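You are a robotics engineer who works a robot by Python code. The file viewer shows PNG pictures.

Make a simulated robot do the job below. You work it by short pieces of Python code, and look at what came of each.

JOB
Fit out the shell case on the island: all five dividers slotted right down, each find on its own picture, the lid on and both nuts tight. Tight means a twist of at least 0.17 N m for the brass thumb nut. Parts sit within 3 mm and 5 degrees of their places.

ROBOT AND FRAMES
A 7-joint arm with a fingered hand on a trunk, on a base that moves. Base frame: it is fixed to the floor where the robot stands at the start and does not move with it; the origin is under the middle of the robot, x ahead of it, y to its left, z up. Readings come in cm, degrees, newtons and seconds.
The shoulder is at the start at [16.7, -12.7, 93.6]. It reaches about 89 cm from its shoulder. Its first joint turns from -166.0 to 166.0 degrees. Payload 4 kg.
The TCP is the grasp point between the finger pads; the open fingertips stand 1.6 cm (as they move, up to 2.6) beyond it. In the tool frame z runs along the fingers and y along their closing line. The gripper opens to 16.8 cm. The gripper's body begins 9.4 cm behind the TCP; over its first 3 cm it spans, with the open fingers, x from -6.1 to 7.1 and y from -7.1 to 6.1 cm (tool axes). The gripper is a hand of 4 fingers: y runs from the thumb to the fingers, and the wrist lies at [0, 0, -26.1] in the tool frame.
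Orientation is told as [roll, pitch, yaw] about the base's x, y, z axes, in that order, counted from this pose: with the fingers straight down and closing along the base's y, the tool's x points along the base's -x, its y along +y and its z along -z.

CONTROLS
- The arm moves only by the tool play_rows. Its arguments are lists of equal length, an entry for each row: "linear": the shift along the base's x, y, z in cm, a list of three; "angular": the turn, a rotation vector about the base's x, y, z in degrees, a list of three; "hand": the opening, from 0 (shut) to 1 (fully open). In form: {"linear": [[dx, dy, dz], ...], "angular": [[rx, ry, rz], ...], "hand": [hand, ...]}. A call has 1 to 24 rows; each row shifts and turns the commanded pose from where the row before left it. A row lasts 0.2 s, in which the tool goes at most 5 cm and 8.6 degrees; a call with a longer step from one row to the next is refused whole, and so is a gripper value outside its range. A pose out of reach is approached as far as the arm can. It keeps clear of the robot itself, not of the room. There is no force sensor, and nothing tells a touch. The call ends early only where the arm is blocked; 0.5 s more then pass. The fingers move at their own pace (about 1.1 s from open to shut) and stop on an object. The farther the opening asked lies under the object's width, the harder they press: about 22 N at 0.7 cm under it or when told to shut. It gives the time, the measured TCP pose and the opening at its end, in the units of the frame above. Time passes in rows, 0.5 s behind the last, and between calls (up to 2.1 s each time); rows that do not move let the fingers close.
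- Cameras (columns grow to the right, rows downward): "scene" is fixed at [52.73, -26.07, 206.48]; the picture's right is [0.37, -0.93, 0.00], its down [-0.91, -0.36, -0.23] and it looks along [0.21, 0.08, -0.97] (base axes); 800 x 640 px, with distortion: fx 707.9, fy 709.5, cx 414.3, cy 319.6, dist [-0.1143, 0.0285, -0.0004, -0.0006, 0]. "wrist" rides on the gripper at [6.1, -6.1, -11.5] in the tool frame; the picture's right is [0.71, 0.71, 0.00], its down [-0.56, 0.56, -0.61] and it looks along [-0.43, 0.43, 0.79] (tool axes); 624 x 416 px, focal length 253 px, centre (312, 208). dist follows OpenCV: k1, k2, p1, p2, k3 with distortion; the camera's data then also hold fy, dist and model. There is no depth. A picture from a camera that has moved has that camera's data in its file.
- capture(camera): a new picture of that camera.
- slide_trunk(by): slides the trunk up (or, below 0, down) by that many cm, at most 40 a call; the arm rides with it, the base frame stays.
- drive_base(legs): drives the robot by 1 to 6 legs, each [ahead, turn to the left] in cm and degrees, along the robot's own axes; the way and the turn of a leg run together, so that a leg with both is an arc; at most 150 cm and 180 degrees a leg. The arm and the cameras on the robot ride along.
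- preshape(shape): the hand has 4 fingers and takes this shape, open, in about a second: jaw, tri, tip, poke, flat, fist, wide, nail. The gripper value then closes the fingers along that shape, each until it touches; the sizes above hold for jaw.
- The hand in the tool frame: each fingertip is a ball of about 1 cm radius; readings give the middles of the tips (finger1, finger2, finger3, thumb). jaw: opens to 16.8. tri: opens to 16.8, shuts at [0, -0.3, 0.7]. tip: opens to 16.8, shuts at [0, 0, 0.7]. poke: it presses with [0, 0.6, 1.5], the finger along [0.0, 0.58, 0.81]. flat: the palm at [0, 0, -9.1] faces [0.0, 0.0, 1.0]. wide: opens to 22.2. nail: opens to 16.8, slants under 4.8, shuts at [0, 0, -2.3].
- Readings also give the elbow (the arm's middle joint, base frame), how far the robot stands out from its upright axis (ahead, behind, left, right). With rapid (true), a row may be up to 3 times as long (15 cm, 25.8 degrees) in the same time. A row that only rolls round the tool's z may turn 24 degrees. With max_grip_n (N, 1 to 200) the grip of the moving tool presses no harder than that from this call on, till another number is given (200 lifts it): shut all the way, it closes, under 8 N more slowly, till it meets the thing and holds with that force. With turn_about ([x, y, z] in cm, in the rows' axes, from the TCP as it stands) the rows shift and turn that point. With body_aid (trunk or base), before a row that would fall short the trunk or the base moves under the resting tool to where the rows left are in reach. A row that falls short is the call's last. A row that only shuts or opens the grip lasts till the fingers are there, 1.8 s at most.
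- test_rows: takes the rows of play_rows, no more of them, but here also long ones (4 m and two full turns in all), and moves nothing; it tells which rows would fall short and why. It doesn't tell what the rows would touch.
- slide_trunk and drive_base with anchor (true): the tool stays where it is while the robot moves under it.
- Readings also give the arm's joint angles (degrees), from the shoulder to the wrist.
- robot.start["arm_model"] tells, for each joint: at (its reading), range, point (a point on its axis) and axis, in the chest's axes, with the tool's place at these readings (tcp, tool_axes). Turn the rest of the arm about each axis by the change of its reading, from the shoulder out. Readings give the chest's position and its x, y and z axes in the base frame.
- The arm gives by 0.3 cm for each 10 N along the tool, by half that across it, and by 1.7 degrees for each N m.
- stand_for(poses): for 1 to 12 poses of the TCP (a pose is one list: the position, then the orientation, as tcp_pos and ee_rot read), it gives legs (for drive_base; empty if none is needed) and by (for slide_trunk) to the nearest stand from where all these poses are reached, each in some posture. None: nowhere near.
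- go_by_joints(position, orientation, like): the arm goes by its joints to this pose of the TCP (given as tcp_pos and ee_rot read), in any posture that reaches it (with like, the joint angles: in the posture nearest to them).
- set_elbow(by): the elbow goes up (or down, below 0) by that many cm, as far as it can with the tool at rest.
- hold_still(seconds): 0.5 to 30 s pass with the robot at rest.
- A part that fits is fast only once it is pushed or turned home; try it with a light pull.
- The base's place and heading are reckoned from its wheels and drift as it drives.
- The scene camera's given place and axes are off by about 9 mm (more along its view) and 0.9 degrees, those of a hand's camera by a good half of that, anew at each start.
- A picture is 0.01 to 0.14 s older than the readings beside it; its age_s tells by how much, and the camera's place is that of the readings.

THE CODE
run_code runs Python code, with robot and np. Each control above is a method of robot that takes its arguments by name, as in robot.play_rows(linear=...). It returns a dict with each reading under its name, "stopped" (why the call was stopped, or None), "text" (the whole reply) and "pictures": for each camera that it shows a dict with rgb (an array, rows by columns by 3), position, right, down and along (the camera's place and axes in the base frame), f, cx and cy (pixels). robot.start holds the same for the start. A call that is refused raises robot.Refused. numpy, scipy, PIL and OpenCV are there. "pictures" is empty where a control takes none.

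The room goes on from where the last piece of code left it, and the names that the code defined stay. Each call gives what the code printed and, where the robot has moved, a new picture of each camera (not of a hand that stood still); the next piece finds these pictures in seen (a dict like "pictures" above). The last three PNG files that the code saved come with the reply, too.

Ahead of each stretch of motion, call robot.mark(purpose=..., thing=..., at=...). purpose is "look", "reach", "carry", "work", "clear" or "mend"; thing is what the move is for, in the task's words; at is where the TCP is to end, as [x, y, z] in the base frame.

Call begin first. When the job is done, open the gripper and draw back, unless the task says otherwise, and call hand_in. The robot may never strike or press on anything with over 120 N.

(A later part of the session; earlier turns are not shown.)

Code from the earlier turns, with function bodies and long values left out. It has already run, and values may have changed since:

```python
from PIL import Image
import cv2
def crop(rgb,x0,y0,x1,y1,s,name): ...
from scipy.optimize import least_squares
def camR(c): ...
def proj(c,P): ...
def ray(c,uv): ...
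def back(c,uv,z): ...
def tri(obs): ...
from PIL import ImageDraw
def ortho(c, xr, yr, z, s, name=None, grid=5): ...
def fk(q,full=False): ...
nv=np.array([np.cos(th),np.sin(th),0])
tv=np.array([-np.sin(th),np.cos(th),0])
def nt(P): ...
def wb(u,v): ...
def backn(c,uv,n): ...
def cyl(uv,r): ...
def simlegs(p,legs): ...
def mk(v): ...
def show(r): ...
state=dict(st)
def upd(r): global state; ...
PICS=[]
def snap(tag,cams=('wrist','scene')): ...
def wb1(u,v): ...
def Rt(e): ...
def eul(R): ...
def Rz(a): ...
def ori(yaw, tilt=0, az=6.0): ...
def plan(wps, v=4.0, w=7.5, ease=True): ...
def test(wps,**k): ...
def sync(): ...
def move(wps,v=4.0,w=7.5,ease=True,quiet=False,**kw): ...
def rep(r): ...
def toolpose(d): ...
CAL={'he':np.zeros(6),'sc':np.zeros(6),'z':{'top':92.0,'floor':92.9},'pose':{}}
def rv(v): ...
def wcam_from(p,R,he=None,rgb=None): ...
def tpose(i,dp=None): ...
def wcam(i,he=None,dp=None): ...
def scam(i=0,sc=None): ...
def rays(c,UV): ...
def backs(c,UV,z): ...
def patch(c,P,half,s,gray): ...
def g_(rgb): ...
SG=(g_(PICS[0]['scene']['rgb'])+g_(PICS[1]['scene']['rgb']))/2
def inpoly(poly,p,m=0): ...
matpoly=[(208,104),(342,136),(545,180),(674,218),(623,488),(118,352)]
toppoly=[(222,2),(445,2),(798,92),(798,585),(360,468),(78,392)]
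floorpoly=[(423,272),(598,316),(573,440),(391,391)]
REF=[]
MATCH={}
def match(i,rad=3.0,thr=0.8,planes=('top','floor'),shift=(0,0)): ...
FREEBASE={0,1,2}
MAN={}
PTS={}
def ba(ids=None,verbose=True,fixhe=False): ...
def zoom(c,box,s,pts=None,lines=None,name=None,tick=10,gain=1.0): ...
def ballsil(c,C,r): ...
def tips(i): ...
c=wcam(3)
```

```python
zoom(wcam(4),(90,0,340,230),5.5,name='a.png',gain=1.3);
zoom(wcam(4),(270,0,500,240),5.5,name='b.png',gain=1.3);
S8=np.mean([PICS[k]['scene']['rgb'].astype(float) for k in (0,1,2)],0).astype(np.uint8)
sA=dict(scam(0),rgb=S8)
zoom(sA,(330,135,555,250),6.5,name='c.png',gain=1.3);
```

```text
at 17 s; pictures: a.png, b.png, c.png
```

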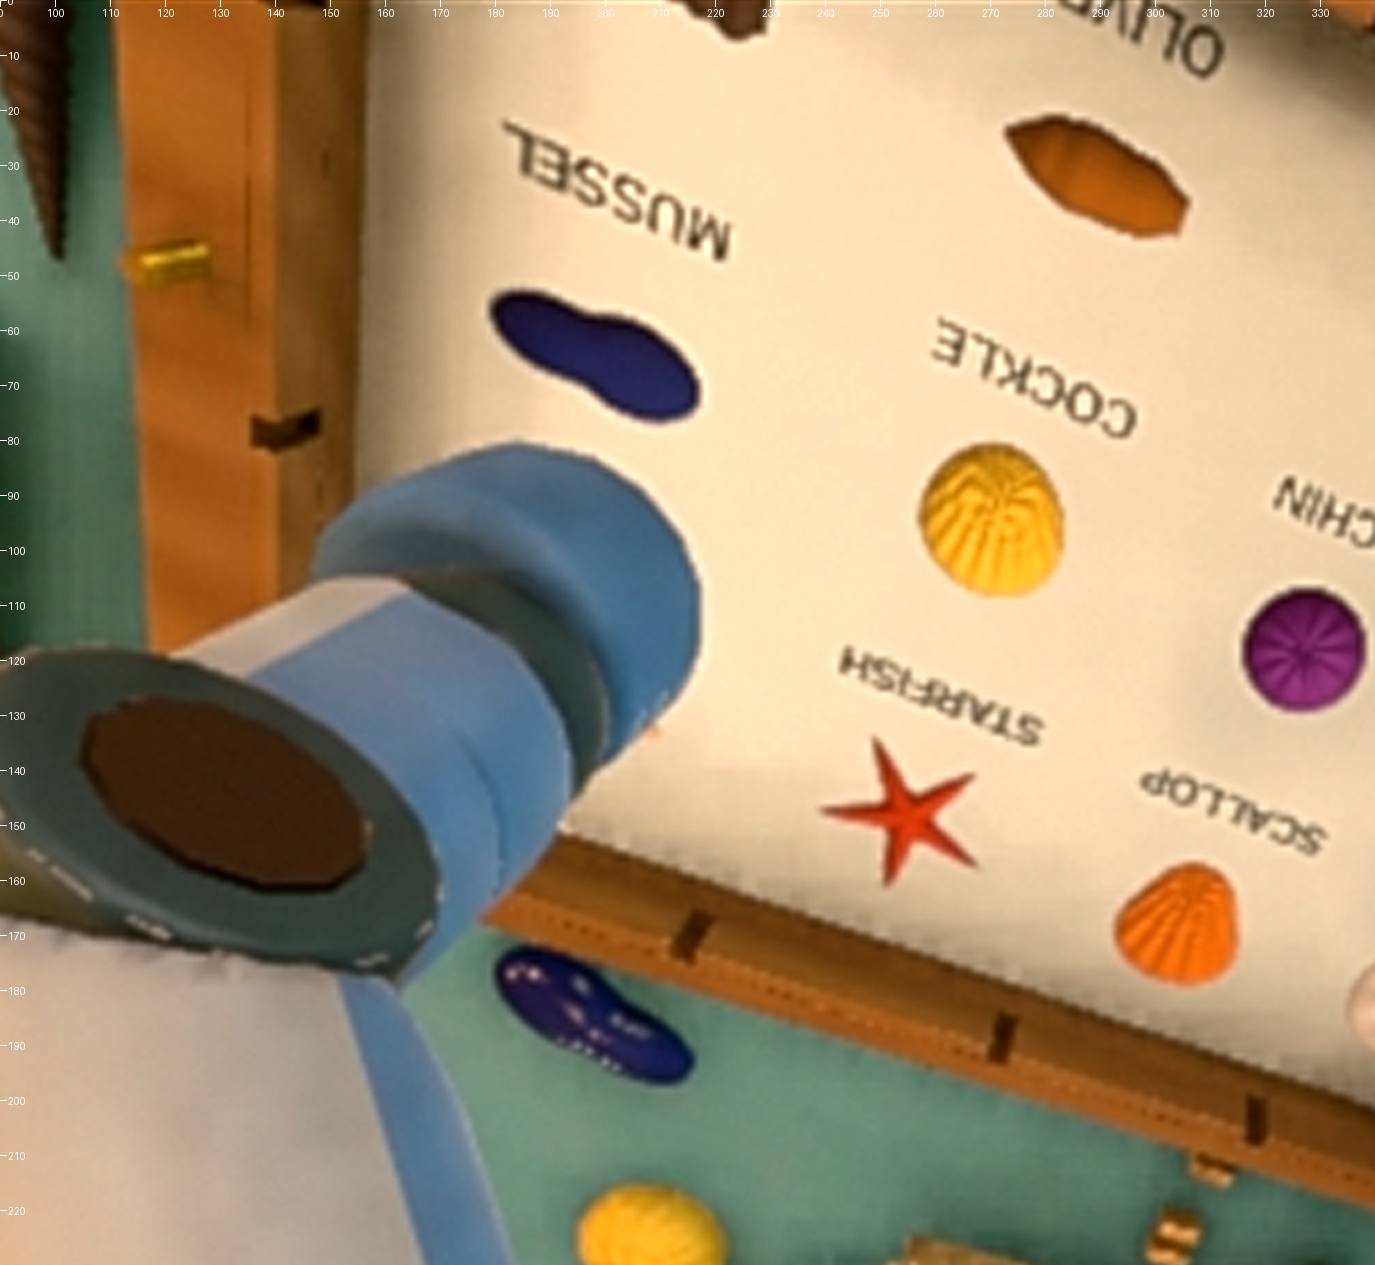

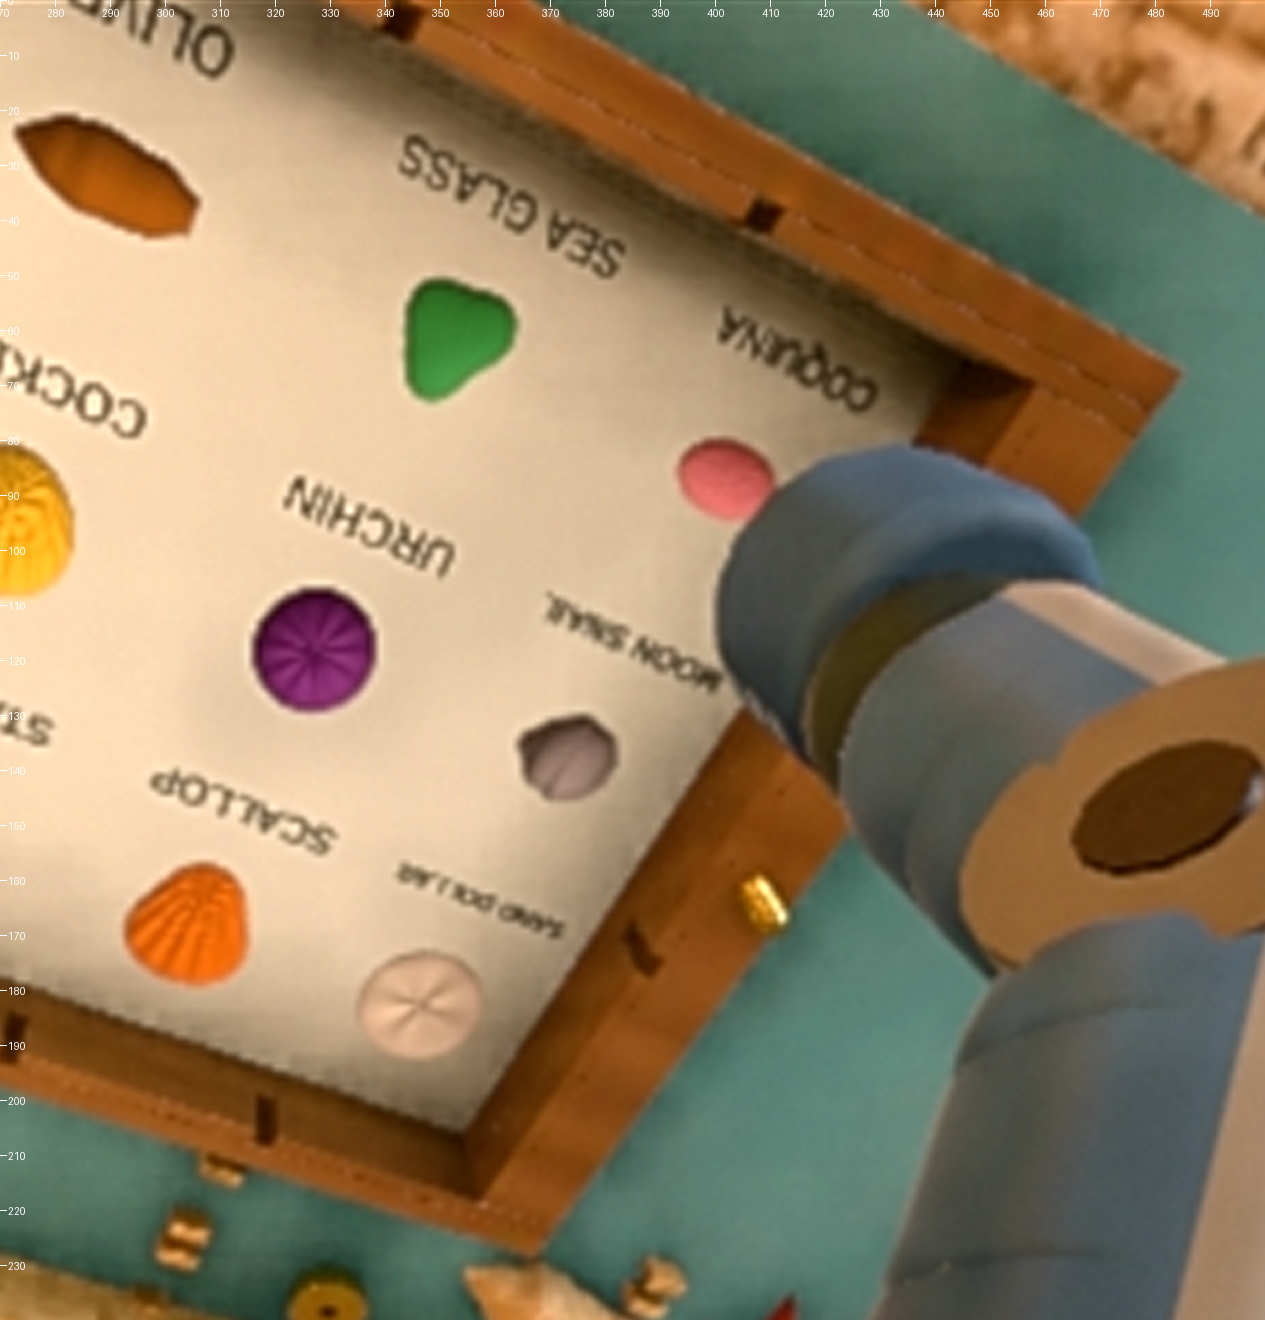

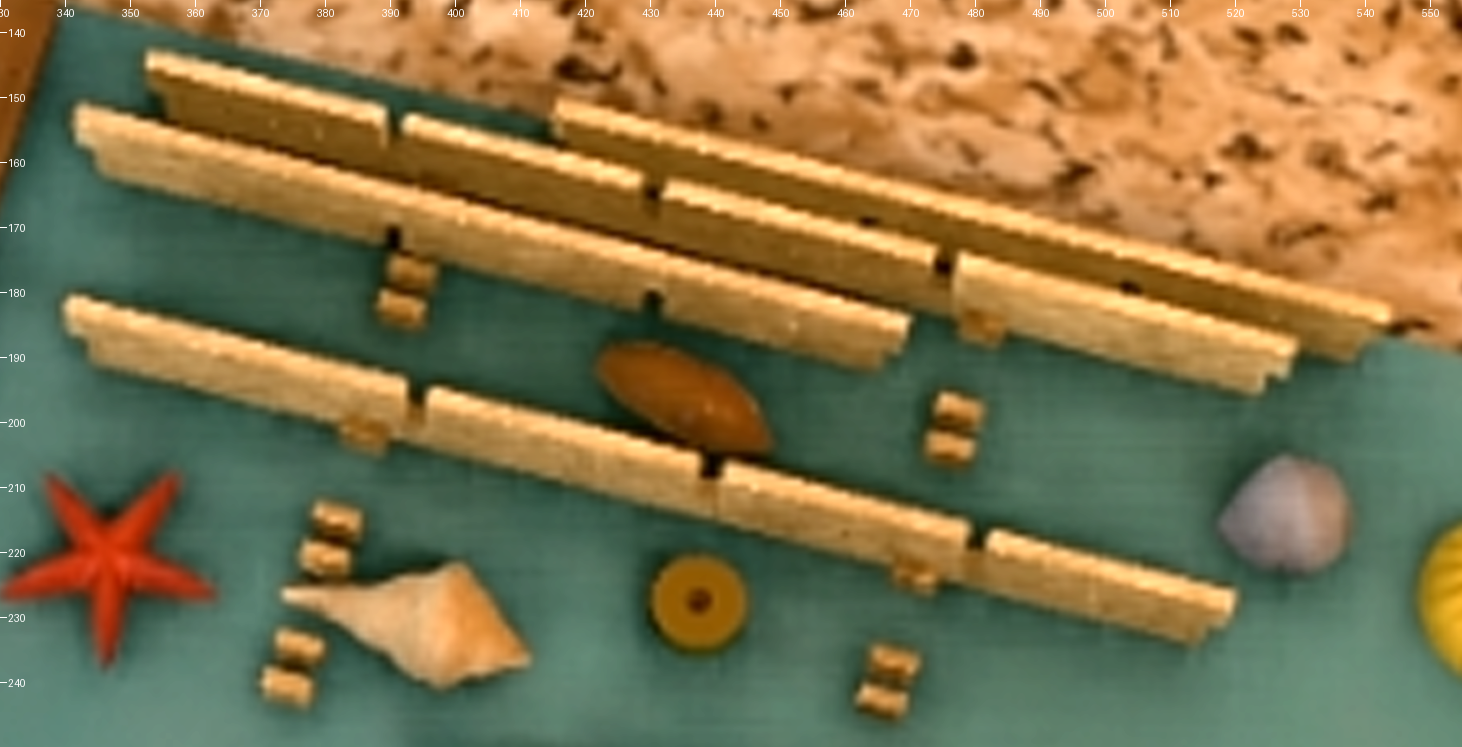

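```python
zs=lambda X,Y:np.array([330+X/6.5,135+Y/6.5]); z5=lambda X,Y:np.array([170+X/5,95+Y/5]); z4a=lambda X,Y:np.array([90+X/5.5,Y/5.5]); z4b=lambda X,Y:np.array([270+X/5.5,Y/5.5]); z3=lambda X,Y:np.array([100+X/3,40+Y/3])
C3,C4,C5=wcam(3),wcam(4),wcam(5)
def T_(n,*o):
    P,e=tri(o); print(n,np.round([P@nv,P@tv,P[2]],2),[x.tolist() for x in e]); return P
T_('L1 right top',(sA,zs(1236,598)),(C5,z5(186,580)))
T_('L1 s1',(sA,zs(979,528)),(C5,z5(464,581)))
T_('L1 s2',(sA,zs(712,458)),(C5,z5(750,583)))
T_('L1 s3',(sA,zs(417,384)),(C5,z5(1068,585)))
T_('L1 right bot',(sA,zs(1200,645)),(C5,z5(241,504)))
T_('L2 right top',(sA,zs(1298,345)),(C5,z5(250,783)))
T_('L2 s1',(sA,zs(946,256)),(C5,z5(587,783)))
T_('L2 s2',(sA,zs(654,183)),(C5,z5(865,785)))
T_('L2 right bot',(sA,zs(1262,393)),(C5,z5(287,704)))
T_('A right top',(sA,zs(910,320)),(C5,z5(601,733)))
T_('A right bot',(sA,zs(880,370)),(C5,z5(622,655)))
T_('A slot bot',(sA,zs(653,313)),(C5,z5(840,657)))
T_('B right top',(sA,zs(1390,311)),(C5,z5(188,821)))
T_('B right bot',(sA,zs(1355,362)),(C5,z5(228,745)))
T_('nut top',(sA,zs(699,601)),(C5,z5(731,443)))
T_('case far-left top',(C4,z4b(537,1258)),(C5,z5(910,232)),(C3,z3(643,650)))
T_('case near-left top',(C4,z4b(1184,374)),(C3,z3(919,466)))
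T_('case far-left floor',(C4,z4b(465,1133)),(C5,z5(780,116)),(C3,z3(634,600)))
T_('case far-left inner top',(C4,z4b(484,1200)),(C5,z5(785,168)))
zoom(sA,(360,245,630,465),5,name='a.png',gain=1.4);
```

```text
L1 right top [ 94.95 -39.44  95.42] [[0.1, 0.2], [0.3, 0.3]]
L1 s1 [ 95.21 -32.72  95.15] [[0.2, 0.2], [0.4, 0.2]]
L1 s2 [ 95.41 -25.67  94.97] [[0.2, 0.0], [0.2, 0.0]]
L1 s3 [ 95.35 -17.85  95.17] [[-0.1, 0.0], [-0.2, 0.1]]
L1 right bot [ 94.72 -38.96  92.42] [[-0.1, -0.2], [-0.2, -0.2]]
L2 right top [102.15 -39.49  95.41] [[0.0, 0.0], [0.1, 0.0]]
L2 s1 [102.21 -30.14  95.37] [[-0.1, -0.0], [-0.1, -0.0]]
L2 s2 [102.18 -22.38  95.51] [[-0.0, -0.0], [-0.0, 0.0]]
L2 right bot [101.84 -39.08  92.61] [[0.2, 0.3], [0.3, 0.2]]
A right top [100.23 -29.65  95.38] [[-0.1, -0.1], [-0.1, -0.0]]
A right bot [ 99.88 -29.18  92.64] [[0.0, 0.0], [0.0, 0.0]]
A slot bot [ 99.84 -23.01  92.79] [[-0.2, -0.0], [-0.2, 0.0]]
B right top [103.69 -41.6   95.43] [[0.0, 0.0], [0.0, 0.0]]
B right bot [103.36 -41.21  92.73] [[-0.1, -0.2], [-0.2, -0.1]]
nut top [ 91.97 -26.2   93.91] [[-0.1, -0.0], [-0.1, -0.0]]
case far-left top [ 85.66 -22.81  96.29] [[-0.6, -0.8], [0.4, 0.0], [0.1, 0.5]]
case near-left top [ 61.7  -22.44  96.1 ] [[-0.2, 0.0], [0.1, 0.0]]
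case far-left floor [ 84.27 -25.26  93.54] [[0.3, 0.1], [0.2, -0.6], [-0.4, 0.0]]
case far-left inner top [ 84.2  -25.31  96.68] [[-0.3, 0.2], [0.3, -0.5]]
at 17 s; pictures: a.png
```

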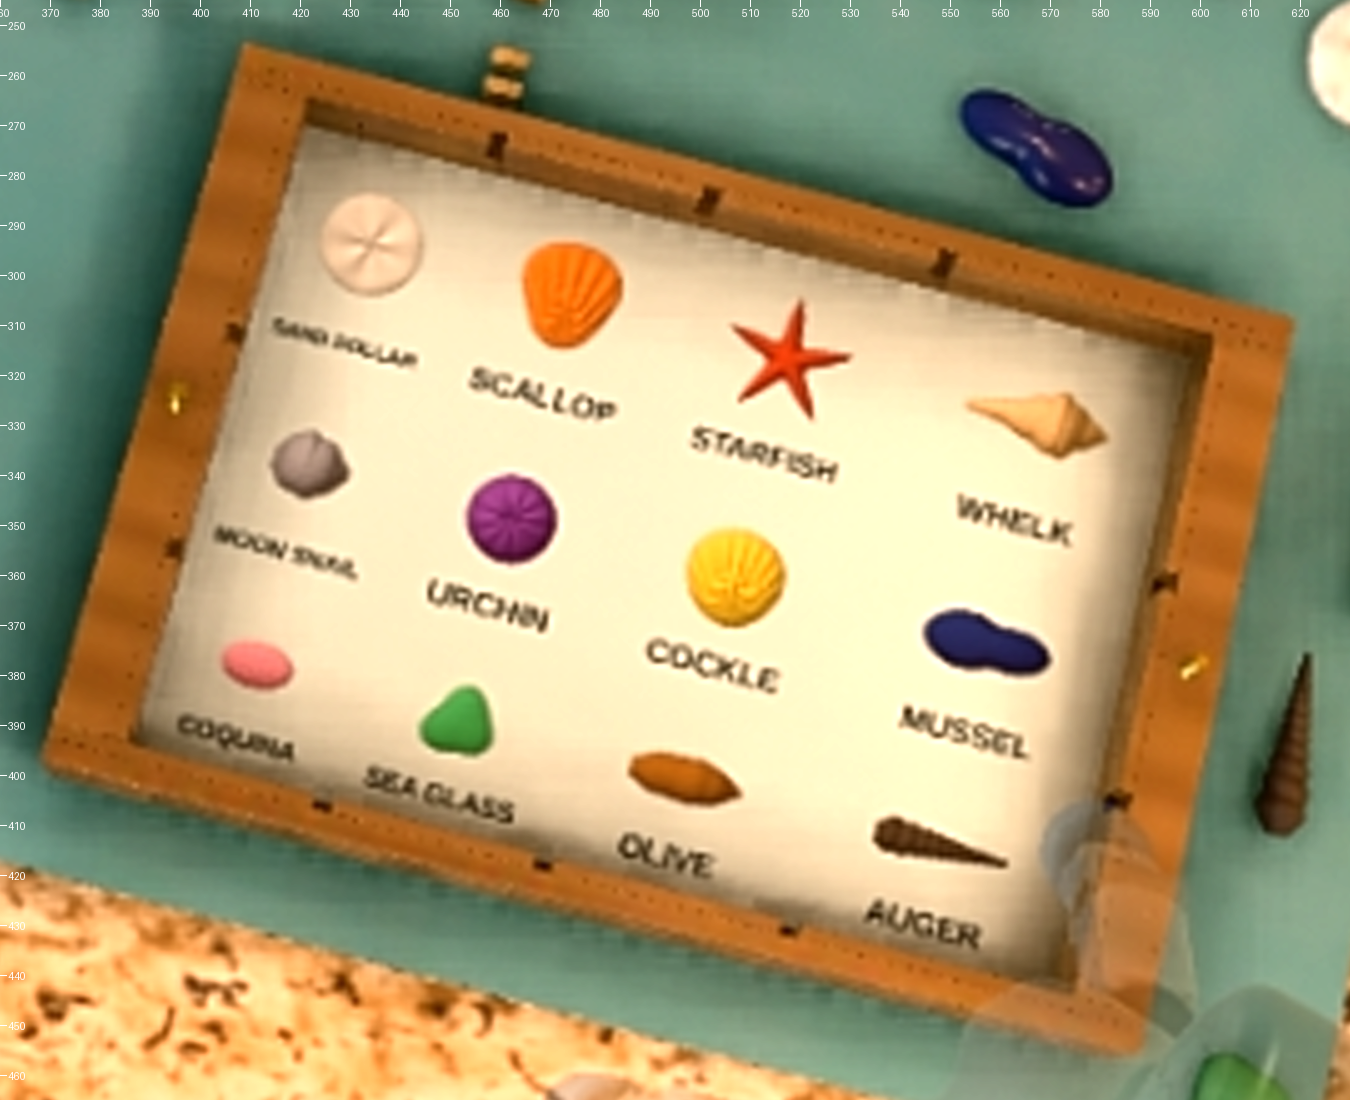

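```python
from scipy.ndimage import map_coordinates
def W_(n,t,z): return n*nv+t*tv+np.array([0,0,z])
def fingerbones(i):
    # rough capsules of the fingers, for masks
    p,R=tpose(i); out=[]
    for t in PICS[i]['state']['fingertips']:
        t=np.array(t); r=np.hypot(t[0],t[1]); u=np.array([t[0],t[1],0])/max(r,1e-6)
        out.append((p+R@t))
    return out
def edgepts(c,segs,rad=2.5,step=2.0,mask=None,ming=3.0):
    img=c['rgb'].astype(np.float32); H,Wd=img.shape[:2]; out=[]
    offs=np.arange(-rad-1,rad+1.01,0.25)
    for k,sg in enumerate(segs):
        if sg is None: continue
        P0,P1=np.array(sg[0]),np.array(sg[1])
        if min((P0-c['position'])@c['along'],(P1-c['position'])@c['along'])<1.0:
            fs=np.linspace(0,1,60); dd=(P0+np.outer(fs,P1-P0)-c['position'])@c['along']; fs=fs[dd>2]
        else:
            L=np.linalg.norm(np.diff(proj(c,[P0,P1]),axis=0)); n=int(np.clip(L/step,2,90)); fs=(np.arange(n)+0.5)/n
        if len(fs)==0: continue
        P=P0+np.outer(fs,P1-P0); uv=proj(c,P); d=proj(c,P+(P1-P0)*1e-3)-uv; d/=np.linalg.norm(d,axis=1,keepdims=True); nn=np.stack([-d[:,1],d[:,0]],1)
        for f,u,t,n_ in zip(fs,uv,d,nn):
            if u[0]<rad+2 or u[1]<rad+2 or u[0]>Wd-rad-3 or u[1]>H-rad-3: continue
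            if mask is not None and mask[int(round(u[1])),int(round(u[0]))]: continue
            prof=0
            for a in (-0.7,0,0.7):
                q=u+a*t+np.outer(offs,n_); prof=prof+np.stack([map_coordinates(img[...,ch],[q[:,1],q[:,0]],order=1) for ch in range(3)],1)/3
            g=np.linalg.norm(prof[6:]-prof[:-6],axis=1)/1.5/1.732; o=offs[3:-3]
            j=np.argmax(g*(1-0.12*(o/rad)**2))
            if g[j]<ming or j<1 or j>len(g)-2: continue
            lo,hi=max(0,j-3),min(len(g),j+4); w=np.clip(g[lo:hi]-0.6*g[j],0,None); off=(w*o[lo:hi]).sum()/w.sum()
            out.append((k,f,u+off*n_,n_,g[j]))
    return out
def fit(model,x0,views,prior,rads=(2.5,1.6,1.2),verbose=True,ming=3.0):
    # views: list of (cam,mask,selector or None,weight)
    x=np.array(x0,float); x00=x.copy(); prior=np.array(prior,float)
    for rad in rads:
        segs=model(x); obs=[]
        for c,m,sel,wt in views:
            ss=[s if (sel is None or sel(s,c)) else None for s in segs]
            e=edgepts(c,ss,rad,mask=m,ming=ming)
            if e: obs.append((c,np.array([o[0] for o in e]),np.array([o[1] for o in e]),np.array([o[2] for o in e]),np.array([o[3] for o in e]),wt))
        def res(x,parts=False):
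            segs=model(x); A=np.array([s[0] for s in segs]); B=np.array([s[1] for s in segs]); out=[]
            for c,k,f,uv,n_,wt in obs:
                e=((proj(c,A[k]+(B[k]-A[k])*f[:,None])-uv)*n_).sum(1)
                if parts: out.append((k,e)); continue
                e=e/0.3; out.append(wt*e/(1+e*e/2)**0.4)
            return out if parts else np.concatenate(out+[(x-x00)/prior])
        s=least_squares(res,x,x_scale=0.05); x=s.x
    sd=np.sqrt(np.diag(np.linalg.inv(s.jac.T@s.jac)))
    if verbose:
        for k,e in res(x,True): print('  n',len(e),'med|e|',np.median(abs(e)).round(2),'inl',(abs(e)<0.5).mean().round(2))
    fit.last=(res(x,True),segs)
    return x,sd
def polymask(shape,polys,grow=3):
    m=np.zeros(shape[:2],np.uint8)
    for p in polys: cv2.fillPoly(m,[np.array(p,np.int32)],1)
    return cv2.dilate(m,np.ones((2*grow+1,2*grow+1),np.uint8))>0
def bluemask(rgb,grow=4):
    r,g,b=[cv2.GaussianBlur(rgb[...,k].astype(np.float32),(0,0),1) for k in range(3)]
    m=((b>g*1.02)&(b>r*1.1)).astype(np.uint8); m=cv2.morphologyEx(m,cv2.MORPH_OPEN,np.ones((3,3),np.uint8))
    return cv2.dilate(m,np.ones((2*grow+1,2*grow+1),np.uint8))>0
BODY=[[(85,165),(100,128),(135,120),(180,150),(185,190),(212,310),(240,365),(300,335),(350,328),(400,330),(415,290),(437,180),(440,145),(490,122),(515,130),(545,190),(530,215),(525,416),(80,416),(98,350)]]
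def wmask(i,extra=()):
    rgb=PICS[i]['wrist']['rgb']; return polymask(rgb.shape,BODY+list(extra),4)|bluemask(rgb)
def vis(s,c):
    if len(s)<4: return True
    mid=(np.array(s[0])+np.array(s[1]))/2; v=c['position']-mid; v/=np.linalg.norm(v)
    return s[3](v)
# case: x=[n,t,ang,ztop,a_in,b_in,a_out,b_out,t1,t2,t3,n1,n2,w]; case frame: X along n, Y along t
def caseframe(x): return W_(x[0],x[1],0),Rz(6+x[2])
def casemodel(x):
    o,R=caseframe(x); zt,a,b,A,B=x[3:8]; w=x[13]/2; F=lambda X,Y,z:o+R@np.array([X,Y,z]); zf=CAL['z']['floor']; segs=[]
    ex,ey=R[:,0],R[:,1]
    for s in(1,-1):
        segs.append((F(s*B,-A+.5,zt),F(s*B,A-.5,zt),'outL',lambda v,s=s:s*v@ex<-0.03))
        segs.append((F(-B+.5,s*A,zt),F(B-.5,s*A,zt),'outS',lambda v,s=s:s*v@ey<-0.03))
        segs.append((F(s*b,-a+.5,zt),F(s*b,a-.5,zt),'inL',lambda v,s=s:s*v@ex>0.03))
        segs.append((F(-b+.5,s*a,zt),F(b-.5,s*a,zt),'inS',lambda v,s=s:s*v@ey>0.03))
        segs.append((F(s*b,-a+2,zf),F(s*b,a-2,zf),'flL',lambda v,s=s:s*v@ex<-0.12))
        segs.append((F(-b+2,s*a,zf),F(b-2,s*a,zf),'flS',lambda v,s=s:s*v@ey<-0.12))
        for t in x[8:11]:
            for e in(w,-w):
                segs.append((F(s*(b+.05),t+e,zt),F(s*(b+.4),t+e,zt),'nt'))
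                segs.append((F(s*b,t+e,zt-.1),F(s*b,t+e,zt-1.2),'nv',lambda v,s=s:s*v@ex<-0.2))
        for n in x[11:13]:
            for e in(w,-w):
                segs.append((F(n+e,s*(a+.05),zt),F(n+e,s*(a+.4),zt),'nt'))
                segs.append((F(n+e,s*a,zt-.1),F(n+e,s*a,zt-1.2),'nv',lambda v,s=s:s*v@ey<-0.2))
    return segs
zc=lambda X,Y:np.array([360+X/5,245+Y/5])
for n,p in [('FL',(246,43)),('FR',(1296,321)),('NL',(42,763)),('NR',(1146,1050)),('iFL',(309,97)),('iFR',(1213,337)),('iNL',(131,740)),('f1',(499,138)),('f2',(712,194)),('f3',(947,256)),('l1',(233,332)),('l2',(174,549)),('r1',(1168,580)),('r2',(1121,799)),('n1',(322,805)),('n2',(544,865)),('n3',(790,930))]:
    P=back(sA,zc(*p),96.4); print(n,np.round([P@nv,P@tv],2))
```

```text
FL [ 85.57 -23.02]
FR [ 85.21 -57.75]
NL [ 61.63 -22.82]
NR [ 61.58 -57.66]
iFL [ 84.33 -25.43]
iFR [ 84.01 -55.24]
iNL [ 63.01 -25.28]
f1 [ 84.55 -31.64]
f2 [ 84.49 -38.66]
f3 [ 84.42 -46.4 ]
l1 [ 76.24 -25.04]
l2 [ 69.08 -25.02]
r1 [ 75.97 -55.38]
r2 [ 68.89 -55.32]
n1 [ 62.56 -31.45]
n2 [ 62.49 -38.47]
n3 [ 62.44 -46.23]
at 17 s; pictures: none, as the robot has not moved
```

```python
S8=np.mean([PICS[k]['scene']['rgb'].astype(float) for k in (0,1)],0).astype(np.uint8); sA=dict(scam(0),rgb=S8)
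xc0=[73.5,-40.3,-0.35,96.4,14.95,10.55,17.4,11.9,8.75,1.75,-6.0,2.6,-4.5,0.5]
views=[(sA,None,vis,1)]+[(wcam(i),wmask(i),vis,1) for i in (2,3,4,5)]
XC,sd=fit(casemodel,xc0,views,[1]*13+[0.1]); print(XC.round(3)); print(sd.round(3))
def segl(segs,c=None): return [[s[0],s[1]] for s in segs if c is None or vis(s,c)]
c=wcam(4); zoom(c,(100,0,500,240),3.5,lines=segl(casemodel(XC),c),name='a.png',gain=1.3);
zoom(sA,(360,245,630,465),5,lines=segl(casemodel(XC),sA),name='b.png',gain=1.3);
```

```text
n 514 med|e| 0.09 inl 0.97
  n 339 med|e| 0.1 inl 0.95
  n 419 med|e| 0.09 inl 0.97
  n 417 med|e| 0.1 inl 0.97
  n 169 med|e| 0.11 inl 0.99
[ 73.448 -40.207  -0.503  96.596  14.958  10.722  17.366  11.936   8.68
   1.693  -6.086   2.593  -4.485   0.564]
[0.002 0.002 0.008 0.007 0.003 0.002 0.003 0.004 0.007 0.009 0.009 0.006
 0.01  0.007]
at 17 s; pictures: a.png, b.png
```

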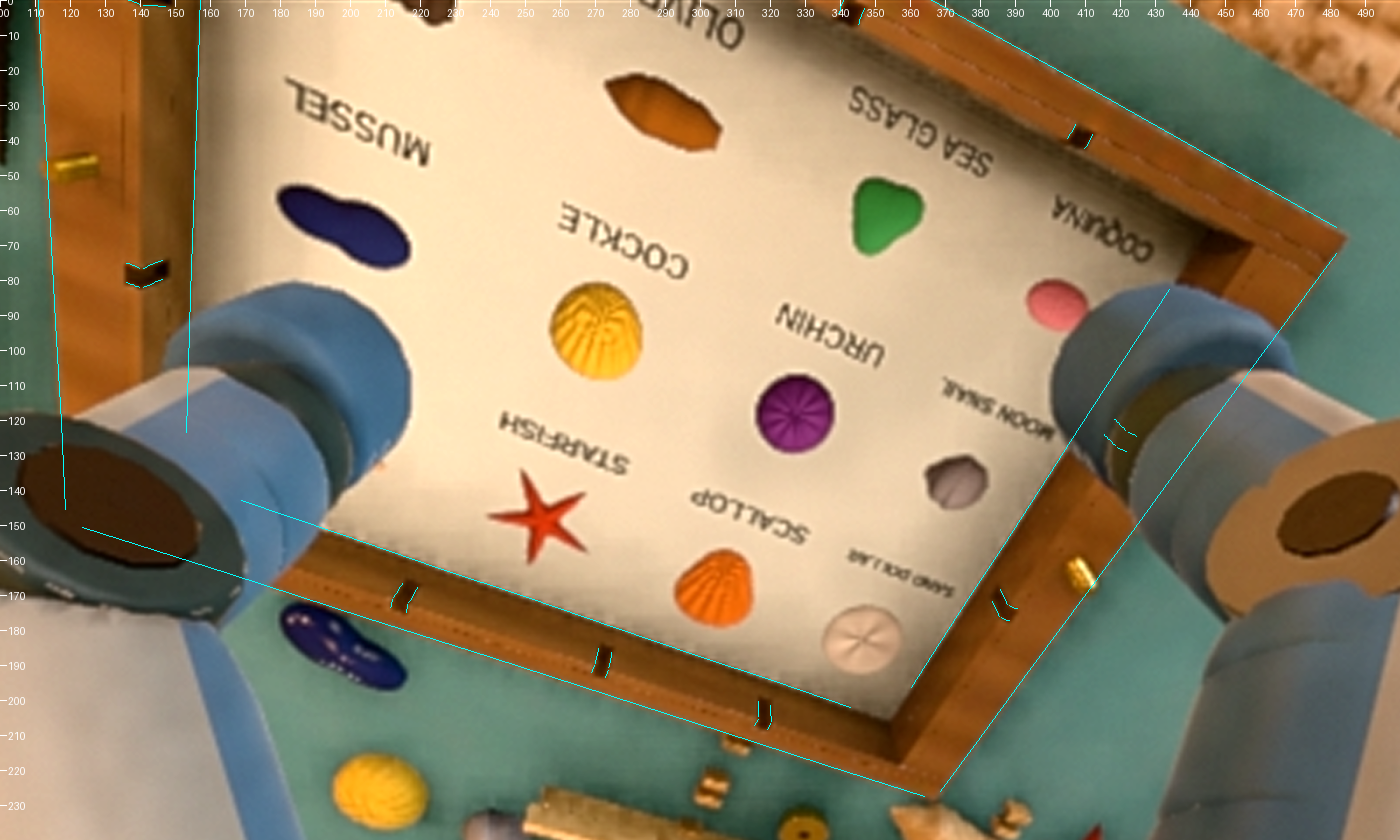

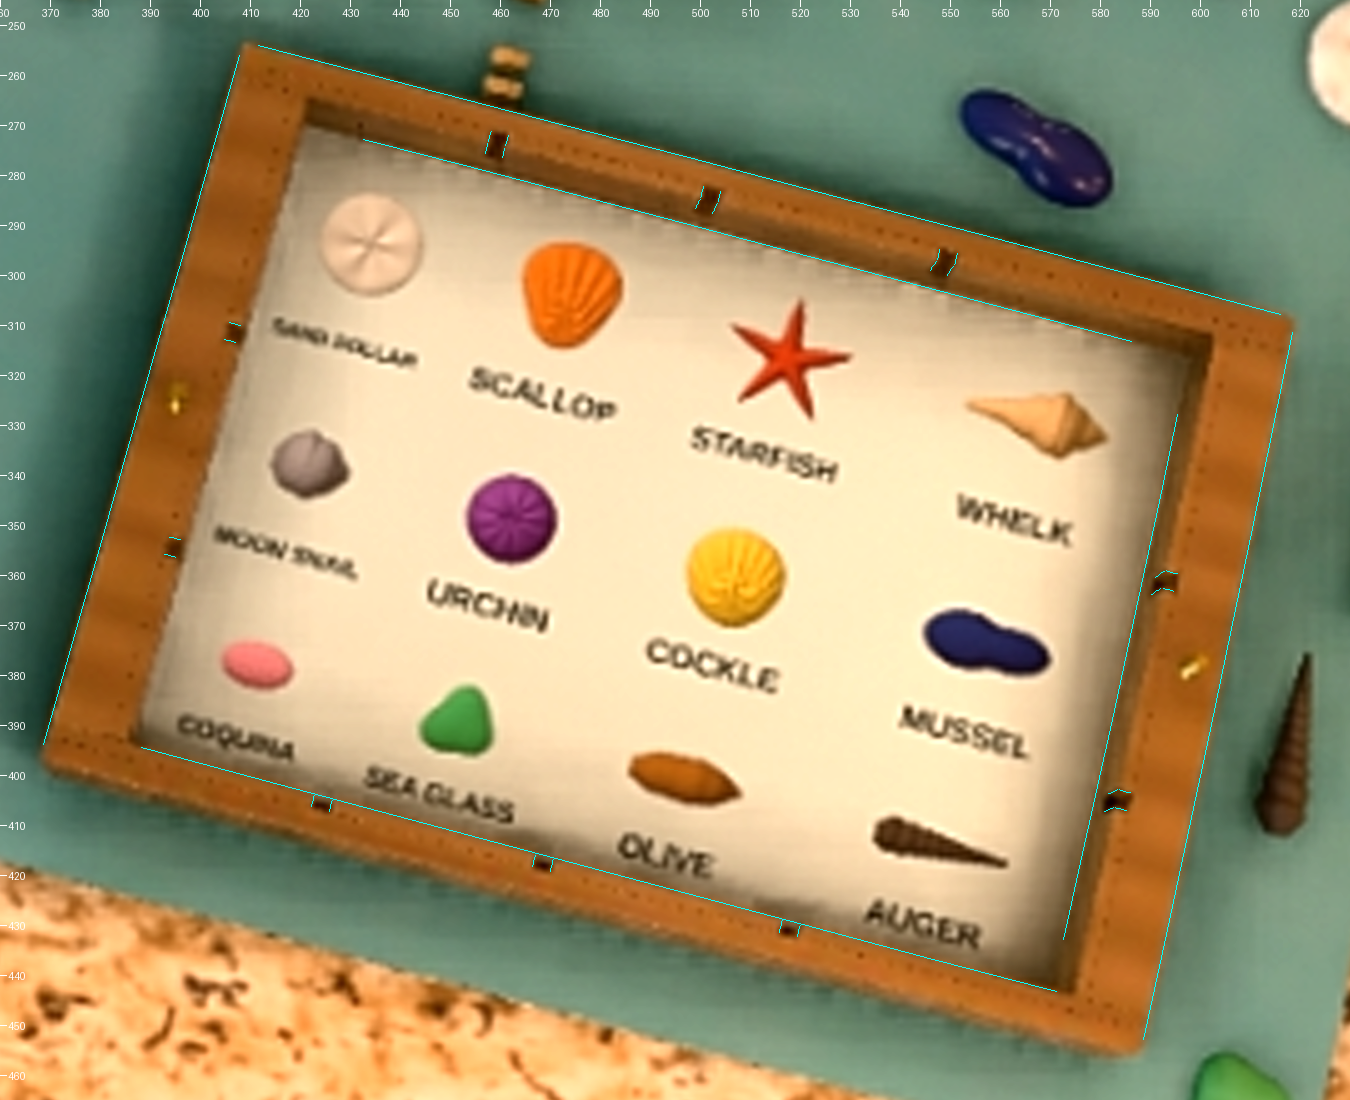

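```python
def divsegs(o,R,L,Lb,h,th,slots,sw,up,eh=1.45,sd=1.5):
    # origin: middle of the top face; X thickness, Y length, Z up
    F=lambda X,Y,Z:o+R@np.array([X,Y,Z]); ex,ey,ez=R.T; segs=[]; m=0.15
    cuts=sorted(slots); 
    def spans(Lx,cut):
        if not cut: return [(-Lx+m,Lx-m)]
        e=[-Lx]+[v for s in cuts for v in (s-sw/2,s+sw/2)]+[Lx]; return [(e[2*k]+m,e[2*k+1]-m) for k in range(len(e)//2)]
    for s in(1,-1):
        X=s*th/2; face=lambda v,s=s:s*v@ex>0.08
        for a,b in spans(L,up): segs.append((F(X,a,0),F(X,b,0),'top',lambda v,s=s:v@ez>0.1 and (s*v@ex>0.15 or s*v@ex<0.02)))
        for a,b in spans(Lb,not up): segs.append((F(X,a,-h),F(X,b,-h),'bot',face))
        for e in(1,-1):
            fe=lambda v,s=s,e=e:s*v@ex>0.15 and e*v@ey<0
            segs.append((F(X,e*L,-0.1),F(X,e*L,-eh+0.1),'ear',fe)); segs.append((F(X,e*Lb,-eh-0.3),F(X,e*Lb,-h+0.1),'body',fe))
            for c in cuts:
                z0,z1=(-0.1,-sd+0.3) if up else (-h+sd-0.3,-h+0.1)
                segs.append((F(X,c+e*sw/2,z0),F(X,c+e*sw/2,z1),'slot',lambda v,s=s:s*v@ex>0.15))
    for e in(1,-1):
        segs.append((F(-th/2+.08,e*L,0),F(th/2-.08,e*L,0),'end',lambda v,e=e:e*v@ey<0.1))
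        if up:
            for c in cuts: segs.append((F(-th/2+.08,c+e*sw/2,0),F(th/2-.08,c+e*sw/2,0),'slottop',lambda v:v@ez>0.1))
    return segs
def divR(yaw,roll,pitch): return Rz(6+yaw)@rv([pitch,0,0])@rv([0,roll,0])
def longmodel(x): # n,t,z,yaw,roll,pitch,L,Lb,h,th,s1,s2,s3,sw
    return divsegs(W_(*x[:3]),divR(*x[3:6]),x[6],x[7],x[8],x[9],x[10:13],x[13],True)
def shortmodel(x):
    return divsegs(W_(*x[:3]),divR(*x[3:6]),x[6],x[7],x[8],x[9],x[10:12],x[12],False)
vw=lambda sel:[(sA,None,sel,1)]+[(wcam(i),wmask(i),sel,1) for i in (3,4,5)]
XL1,sd=fit(longmodel,[95.0,-24.0,95.4,-0.4,0,0,15.4,14.9,3.0,0.4,-8.68,-1.69,6.09,0.5],vw(vis),[1,1,1,2,.05,.02,.3,.3,.3,.1,.3,.3,.3,.1],rads=(1.6,1.2,1.0)); print('L1',XL1.round(3),sd.round(3))
XA,sd=fit(shortmodel,[100.15,-18.5,95.4,-0.4,0,0,11.15,10.65,3.0,0.4,-4.485,2.59,0.5],vw(vis),[1,1,1,2,.05,.02,.3,.3,.3,.1,.3,.3,.1],rads=(1.6,1.2,1.0)); print('A',XA.round(3),sd.round(3))
toponly=lambda s,c:s[2] in('top','end','slottop') and vis(s,c)
XL2,sd=fit(longmodel,[102.2,-24.1,XL1[2],-0.4,0,0,*XL1[6:10],-6.09,1.69,8.68,XL1[13]],vw(toponly),[1,1,.005,2,.05,.02,.01,.01,.01,.01,.3,.3,.3,.1],rads=(1.4,1.2,1.0)); print('L2',XL2.round(3),sd.round(3))
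XB,sd=fit(shortmodel,[103.7,-30.45,XA[2],-0.4,0,0,*XA[6:10],-4.485,2.59,XA[12]],vw(toponly),[1,1,.005,2,.05,.02,.01,.01,.01,.01,.3,.3,.1],rads=(1.4,1.2,1.0)); print('B',XB.round(3),sd.round(3))
def alll(c): return segl(longmodel(XL1),c)+segl(shortmodel(XA),c)+[(l,'red') for l in segl(longmodel(XL2),c)]+[(l,'blue') for l in segl(shortmodel(XB),c)]
c=wcam(5); zoom(c,(190,160,450,275),5.5,lines=alll(c),name='a.png');
zoom(sA,(330,135,555,250),6.5,lines=alll(sA),name='b.png',gain=1.3);
zoom(sA,(620,230,690,390),7,name='c.png',gain=1.3);
```

```text
n 284 med|e| 0.11 inl 0.99
  n 144 med|e| 0.19 inl 0.95
  n 177 med|e| 0.1 inl 0.98
  n 307 med|e| 0.11 inl 0.97
L1 [ 9.4952e+01 -2.4035e+01  9.5573e+01 -4.7600e-01 -3.0000e-02  6.0000e-03
  1.5349e+01  1.4902e+01  2.8610e+00  5.4800e-01 -8.6600e+00 -1.6960e+00
  6.0510e+00  5.2300e-01] [0.007 0.013 0.01  0.02  0.049 0.019 0.016 0.021 0.009 0.005 0.017 0.017
 0.018 0.012]
  n 201 med|e| 0.08 inl 0.98
  n 82 med|e| 0.26 inl 0.9
  n 100 med|e| 0.13 inl 0.92
  n 160 med|e| 0.1 inl 0.98
A [ 1.00136e+02 -1.85140e+01  9.55860e+01 -7.10000e-01 -2.10000e-02
  3.00000e-03  1.11170e+01  1.06640e+01  2.84500e+00  5.23000e-01
 -4.52000e+00  2.54000e+00  4.58000e-01] [0.009 0.013 0.012 0.033 0.05  0.02  0.015 0.024 0.011 0.008 0.022 0.025
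 0.026]
  n 178 med|e| 0.13 inl 1.0
  n 62 med|e| 0.23 inl 0.94
  n 98 med|e| 0.17 inl 0.99
  n 108 med|e| 0.14 inl 0.97
L2 [ 1.0211e+02 -2.4085e+01  9.5569e+01 -4.5300e-01 -9.0000e-03 -9.0000e-03
  1.5348e+01  1.4902e+01  2.8610e+00  5.5400e-01 -6.0910e+00  1.6920e+00
  8.6540e+00  5.5000e-01] [0.005 0.021 0.005 0.029 0.05  0.019 0.009 0.01  0.01  0.006 0.027 0.026
 0.032 0.021]
  n 134 med|e| 0.11 inl 1.0
  n 34 med|e| 0.2 inl 0.82
  n 73 med|e| 0.25 inl 0.95
  n 90 med|e| 0.11 inl 0.96
B [ 1.03551e+02 -3.04890e+01  9.55800e+01 -1.05000e-01 -7.00000e-03
 -6.00000e-03  1.11160e+01  1.06640e+01  2.84500e+00  5.32000e-01
 -4.48500e+00  2.59000e+00  4.58000e-01] [0.005 0.021 0.005 0.042 0.05  0.02  0.009 0.01  0.01  0.006 0.3   0.3
 0.1  ]
at 17 s; pictures: a.png, b.png, c.png
```

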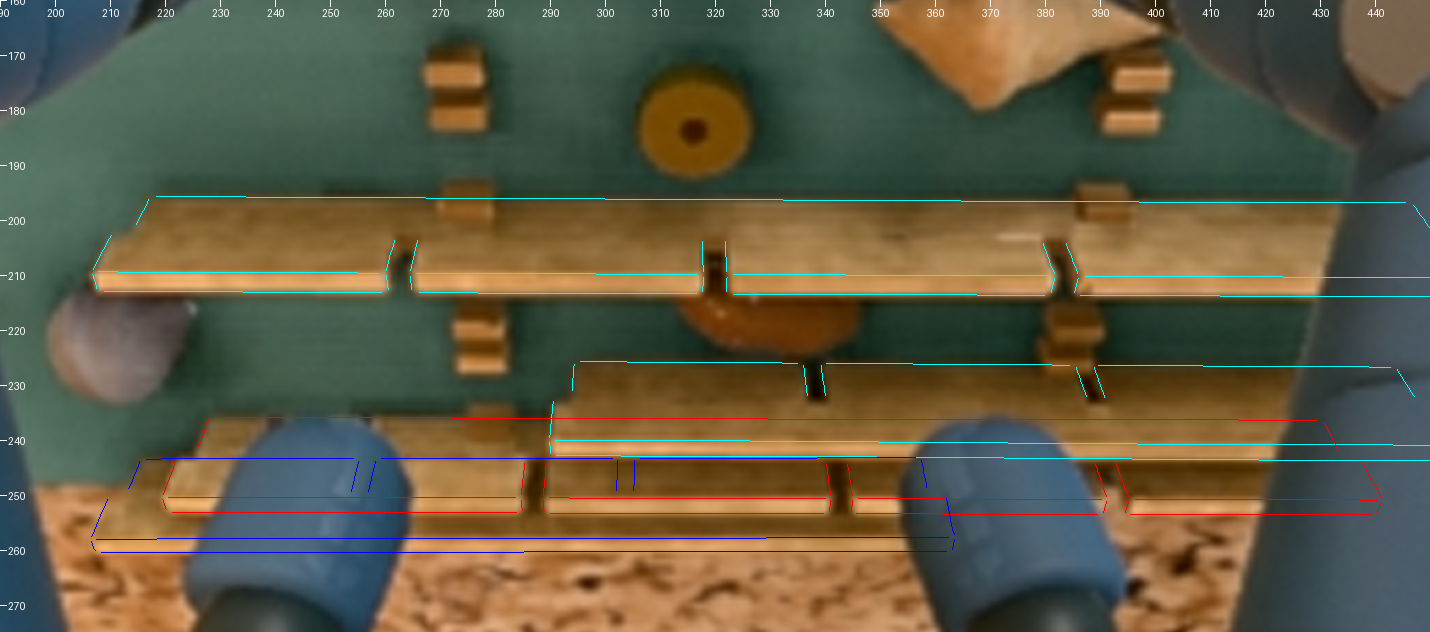

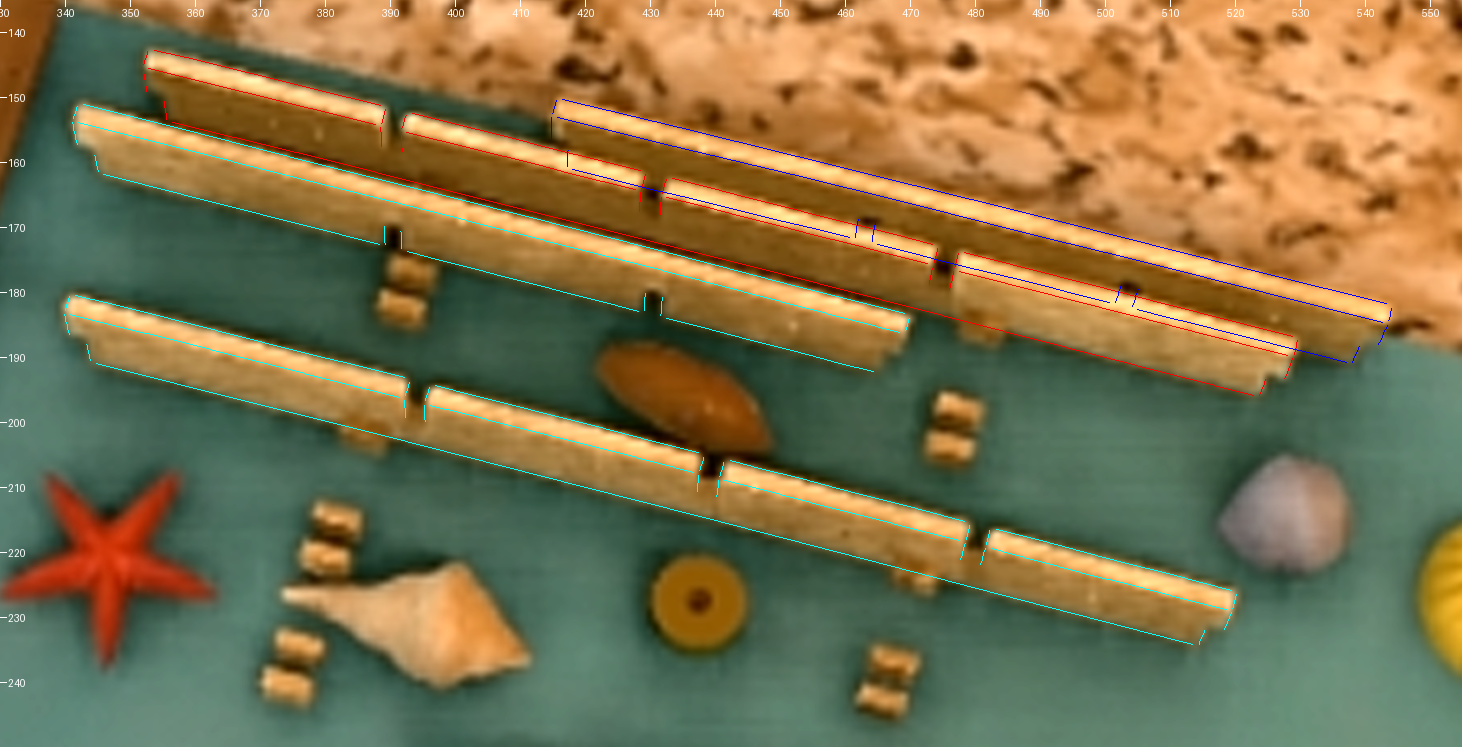

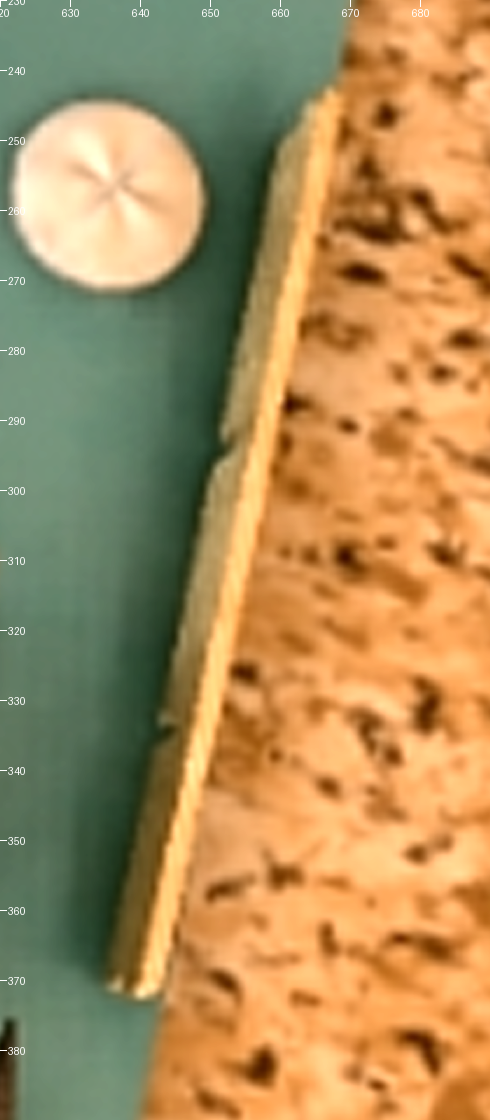

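```python
def ntz(P): P=np.array(P); return np.round([P@nv,P@tv,P[2]],2)
def tcp_for(balls,R,zt=0.65): return np.array(balls)-R[:,2]*zt
oL1,RL1=W_(*XL1[:3]),divR(*XL1[3:6])
gL1=oL1+RL1@np.array([0,6.05,-1.0]); Rg=ori(6+XL1[3]-45,5)
pre=tcp_for(gL1+np.array([0,0,3.6]),Rg)
test([(pre,Rg,0.23),(tcp_for(gL1,Rg),Rg,0.23)])
robot.mark(purpose='reach',thing='first long divider',at=tcp_for(gL1,Rg).round(1).tolist())
move([(pre,Rg,0.23)],v=3.5); d=snap('preL1'); print(state['fingertips'])
i=len(PICS)-1; match(i,0.6); print(len(MATCH[i]))
c=wcam(i); zoom(c,(0,0,624,416),2.2,lines=alll(c)+[(ballsil(c,t,1.0),'yellow') for t in tips(i)],name='a.png',tick=50);
```

```text
7 every row is in reach
fingertips at the last pose, as now bent (base frame): [[91.8, -4.1, 94.3], [100.1, -3.3, 95.0], [100.9, -11.6, 95.0], [92.7, -12.4, 94.2]]
t 19.1 tcp [96.33, -7.75, 98.69] [3.3, -3.2, -39.3] err [ 0.02  0.21 -0.13] [-0.   0.4  0.3] grip 4.48 q [2.4, -17.1, 53.6, 40.4, 6.9, 81.4, -37.6] chest z 110.62
[[2.4, 0.04, 0.32], [0.07, 2.36, 0.33], [-2.35, -0.01, 0.28], [0.0, -2.72, 0.45]]
48
at 19 s; pictures: scene, wrist, a.png
```

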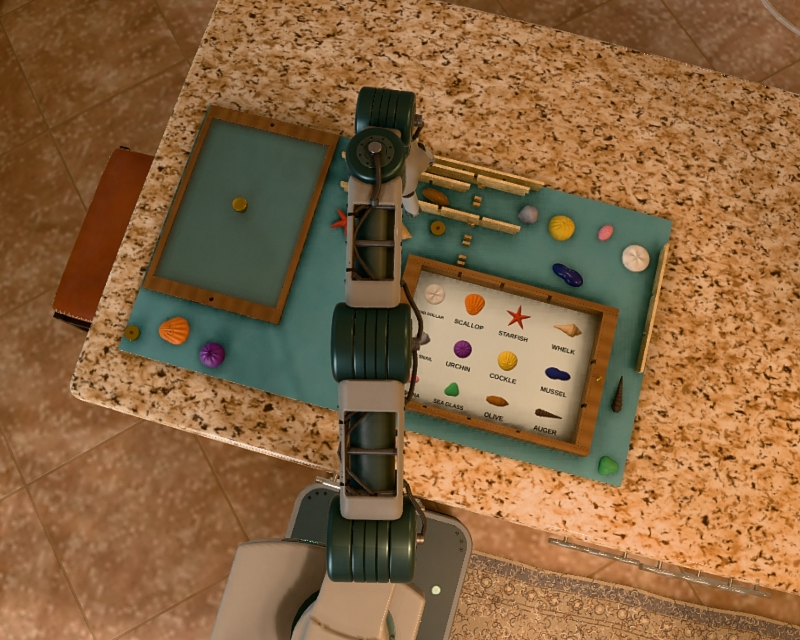

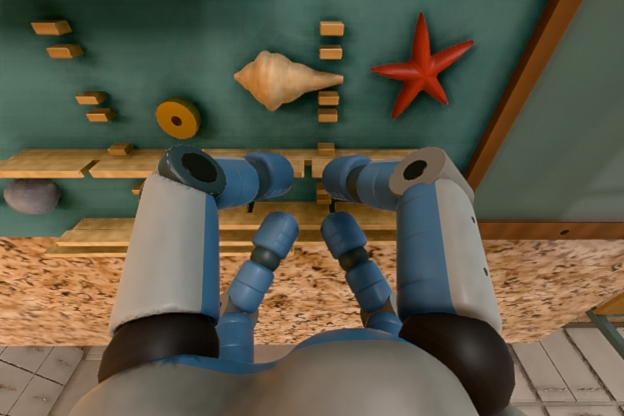

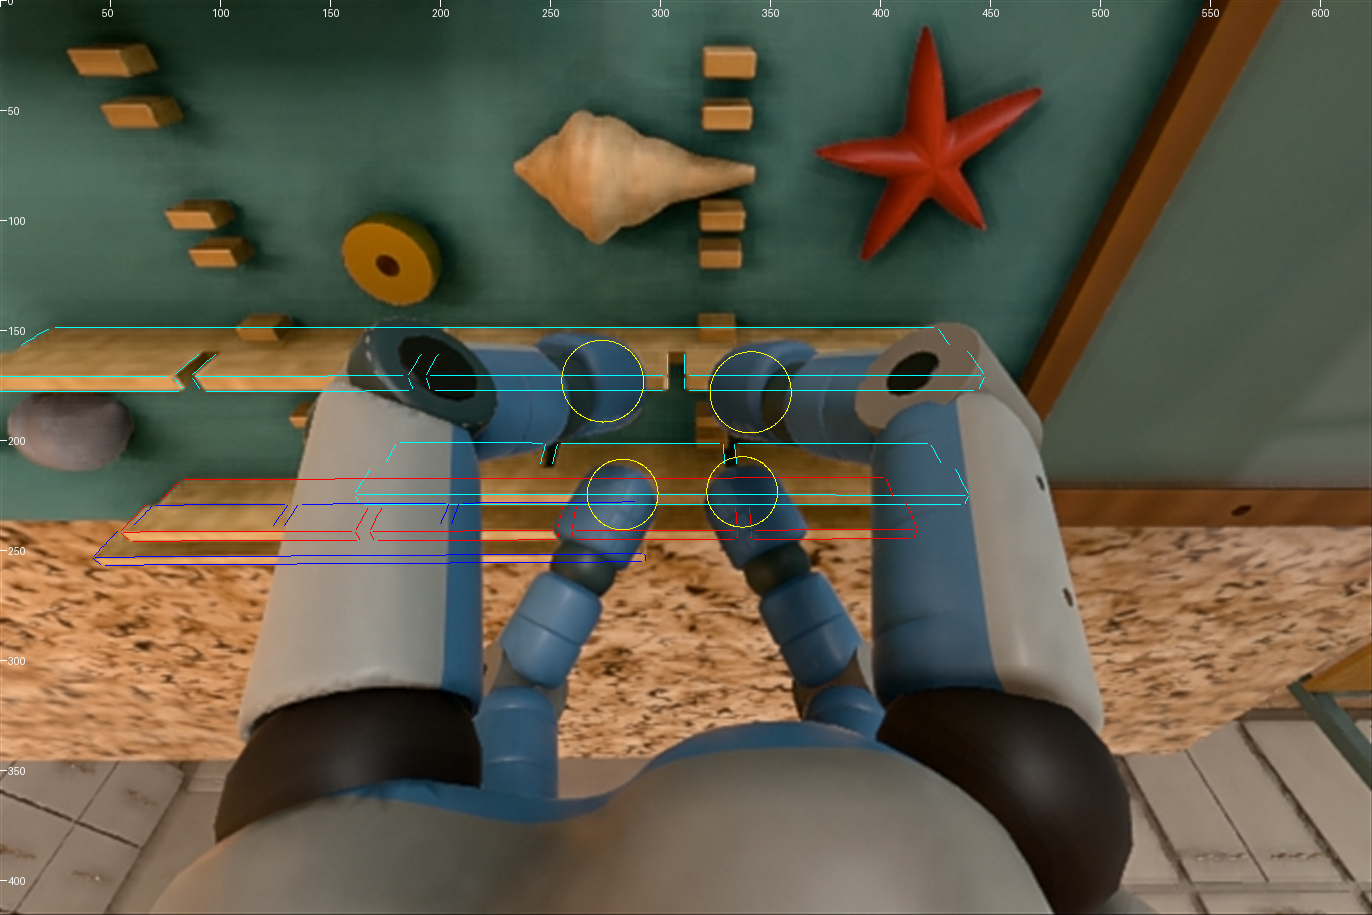

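```python
print(PICS[-1]['state']['grip_width'],PICS[-1]['state']['time_s'],PICS[-1]['state']['tcp_pos'])
d=snap('preL1b'); print(d['state']['grip_width'],d['state']['fingertips'],d['state']['time_s'],d['state']['tcp_pos'],d['state']['ee_rot'])
i=len(PICS)-1; c=wcam(i)
zoom(c,(140,130,480,350),4,lines=[(ballsil(c,t,1.0),'yellow') for t in tips(i)],name='a.png');
zoom(c,(20,0,360,200),4,name='b.png');
```

```text
4.48 19.1 [96.33, -7.75, 98.69]
4.48 [[2.4, 0.04, 0.32], [0.07, 2.36, 0.33], [-2.35, -0.01, 0.28], [0.0, -2.72, 0.45]] 19.1 [96.33, -7.75, 98.69] [3.3, -3.2, -39.3]
at 19 s; pictures: a.png, b.png
```

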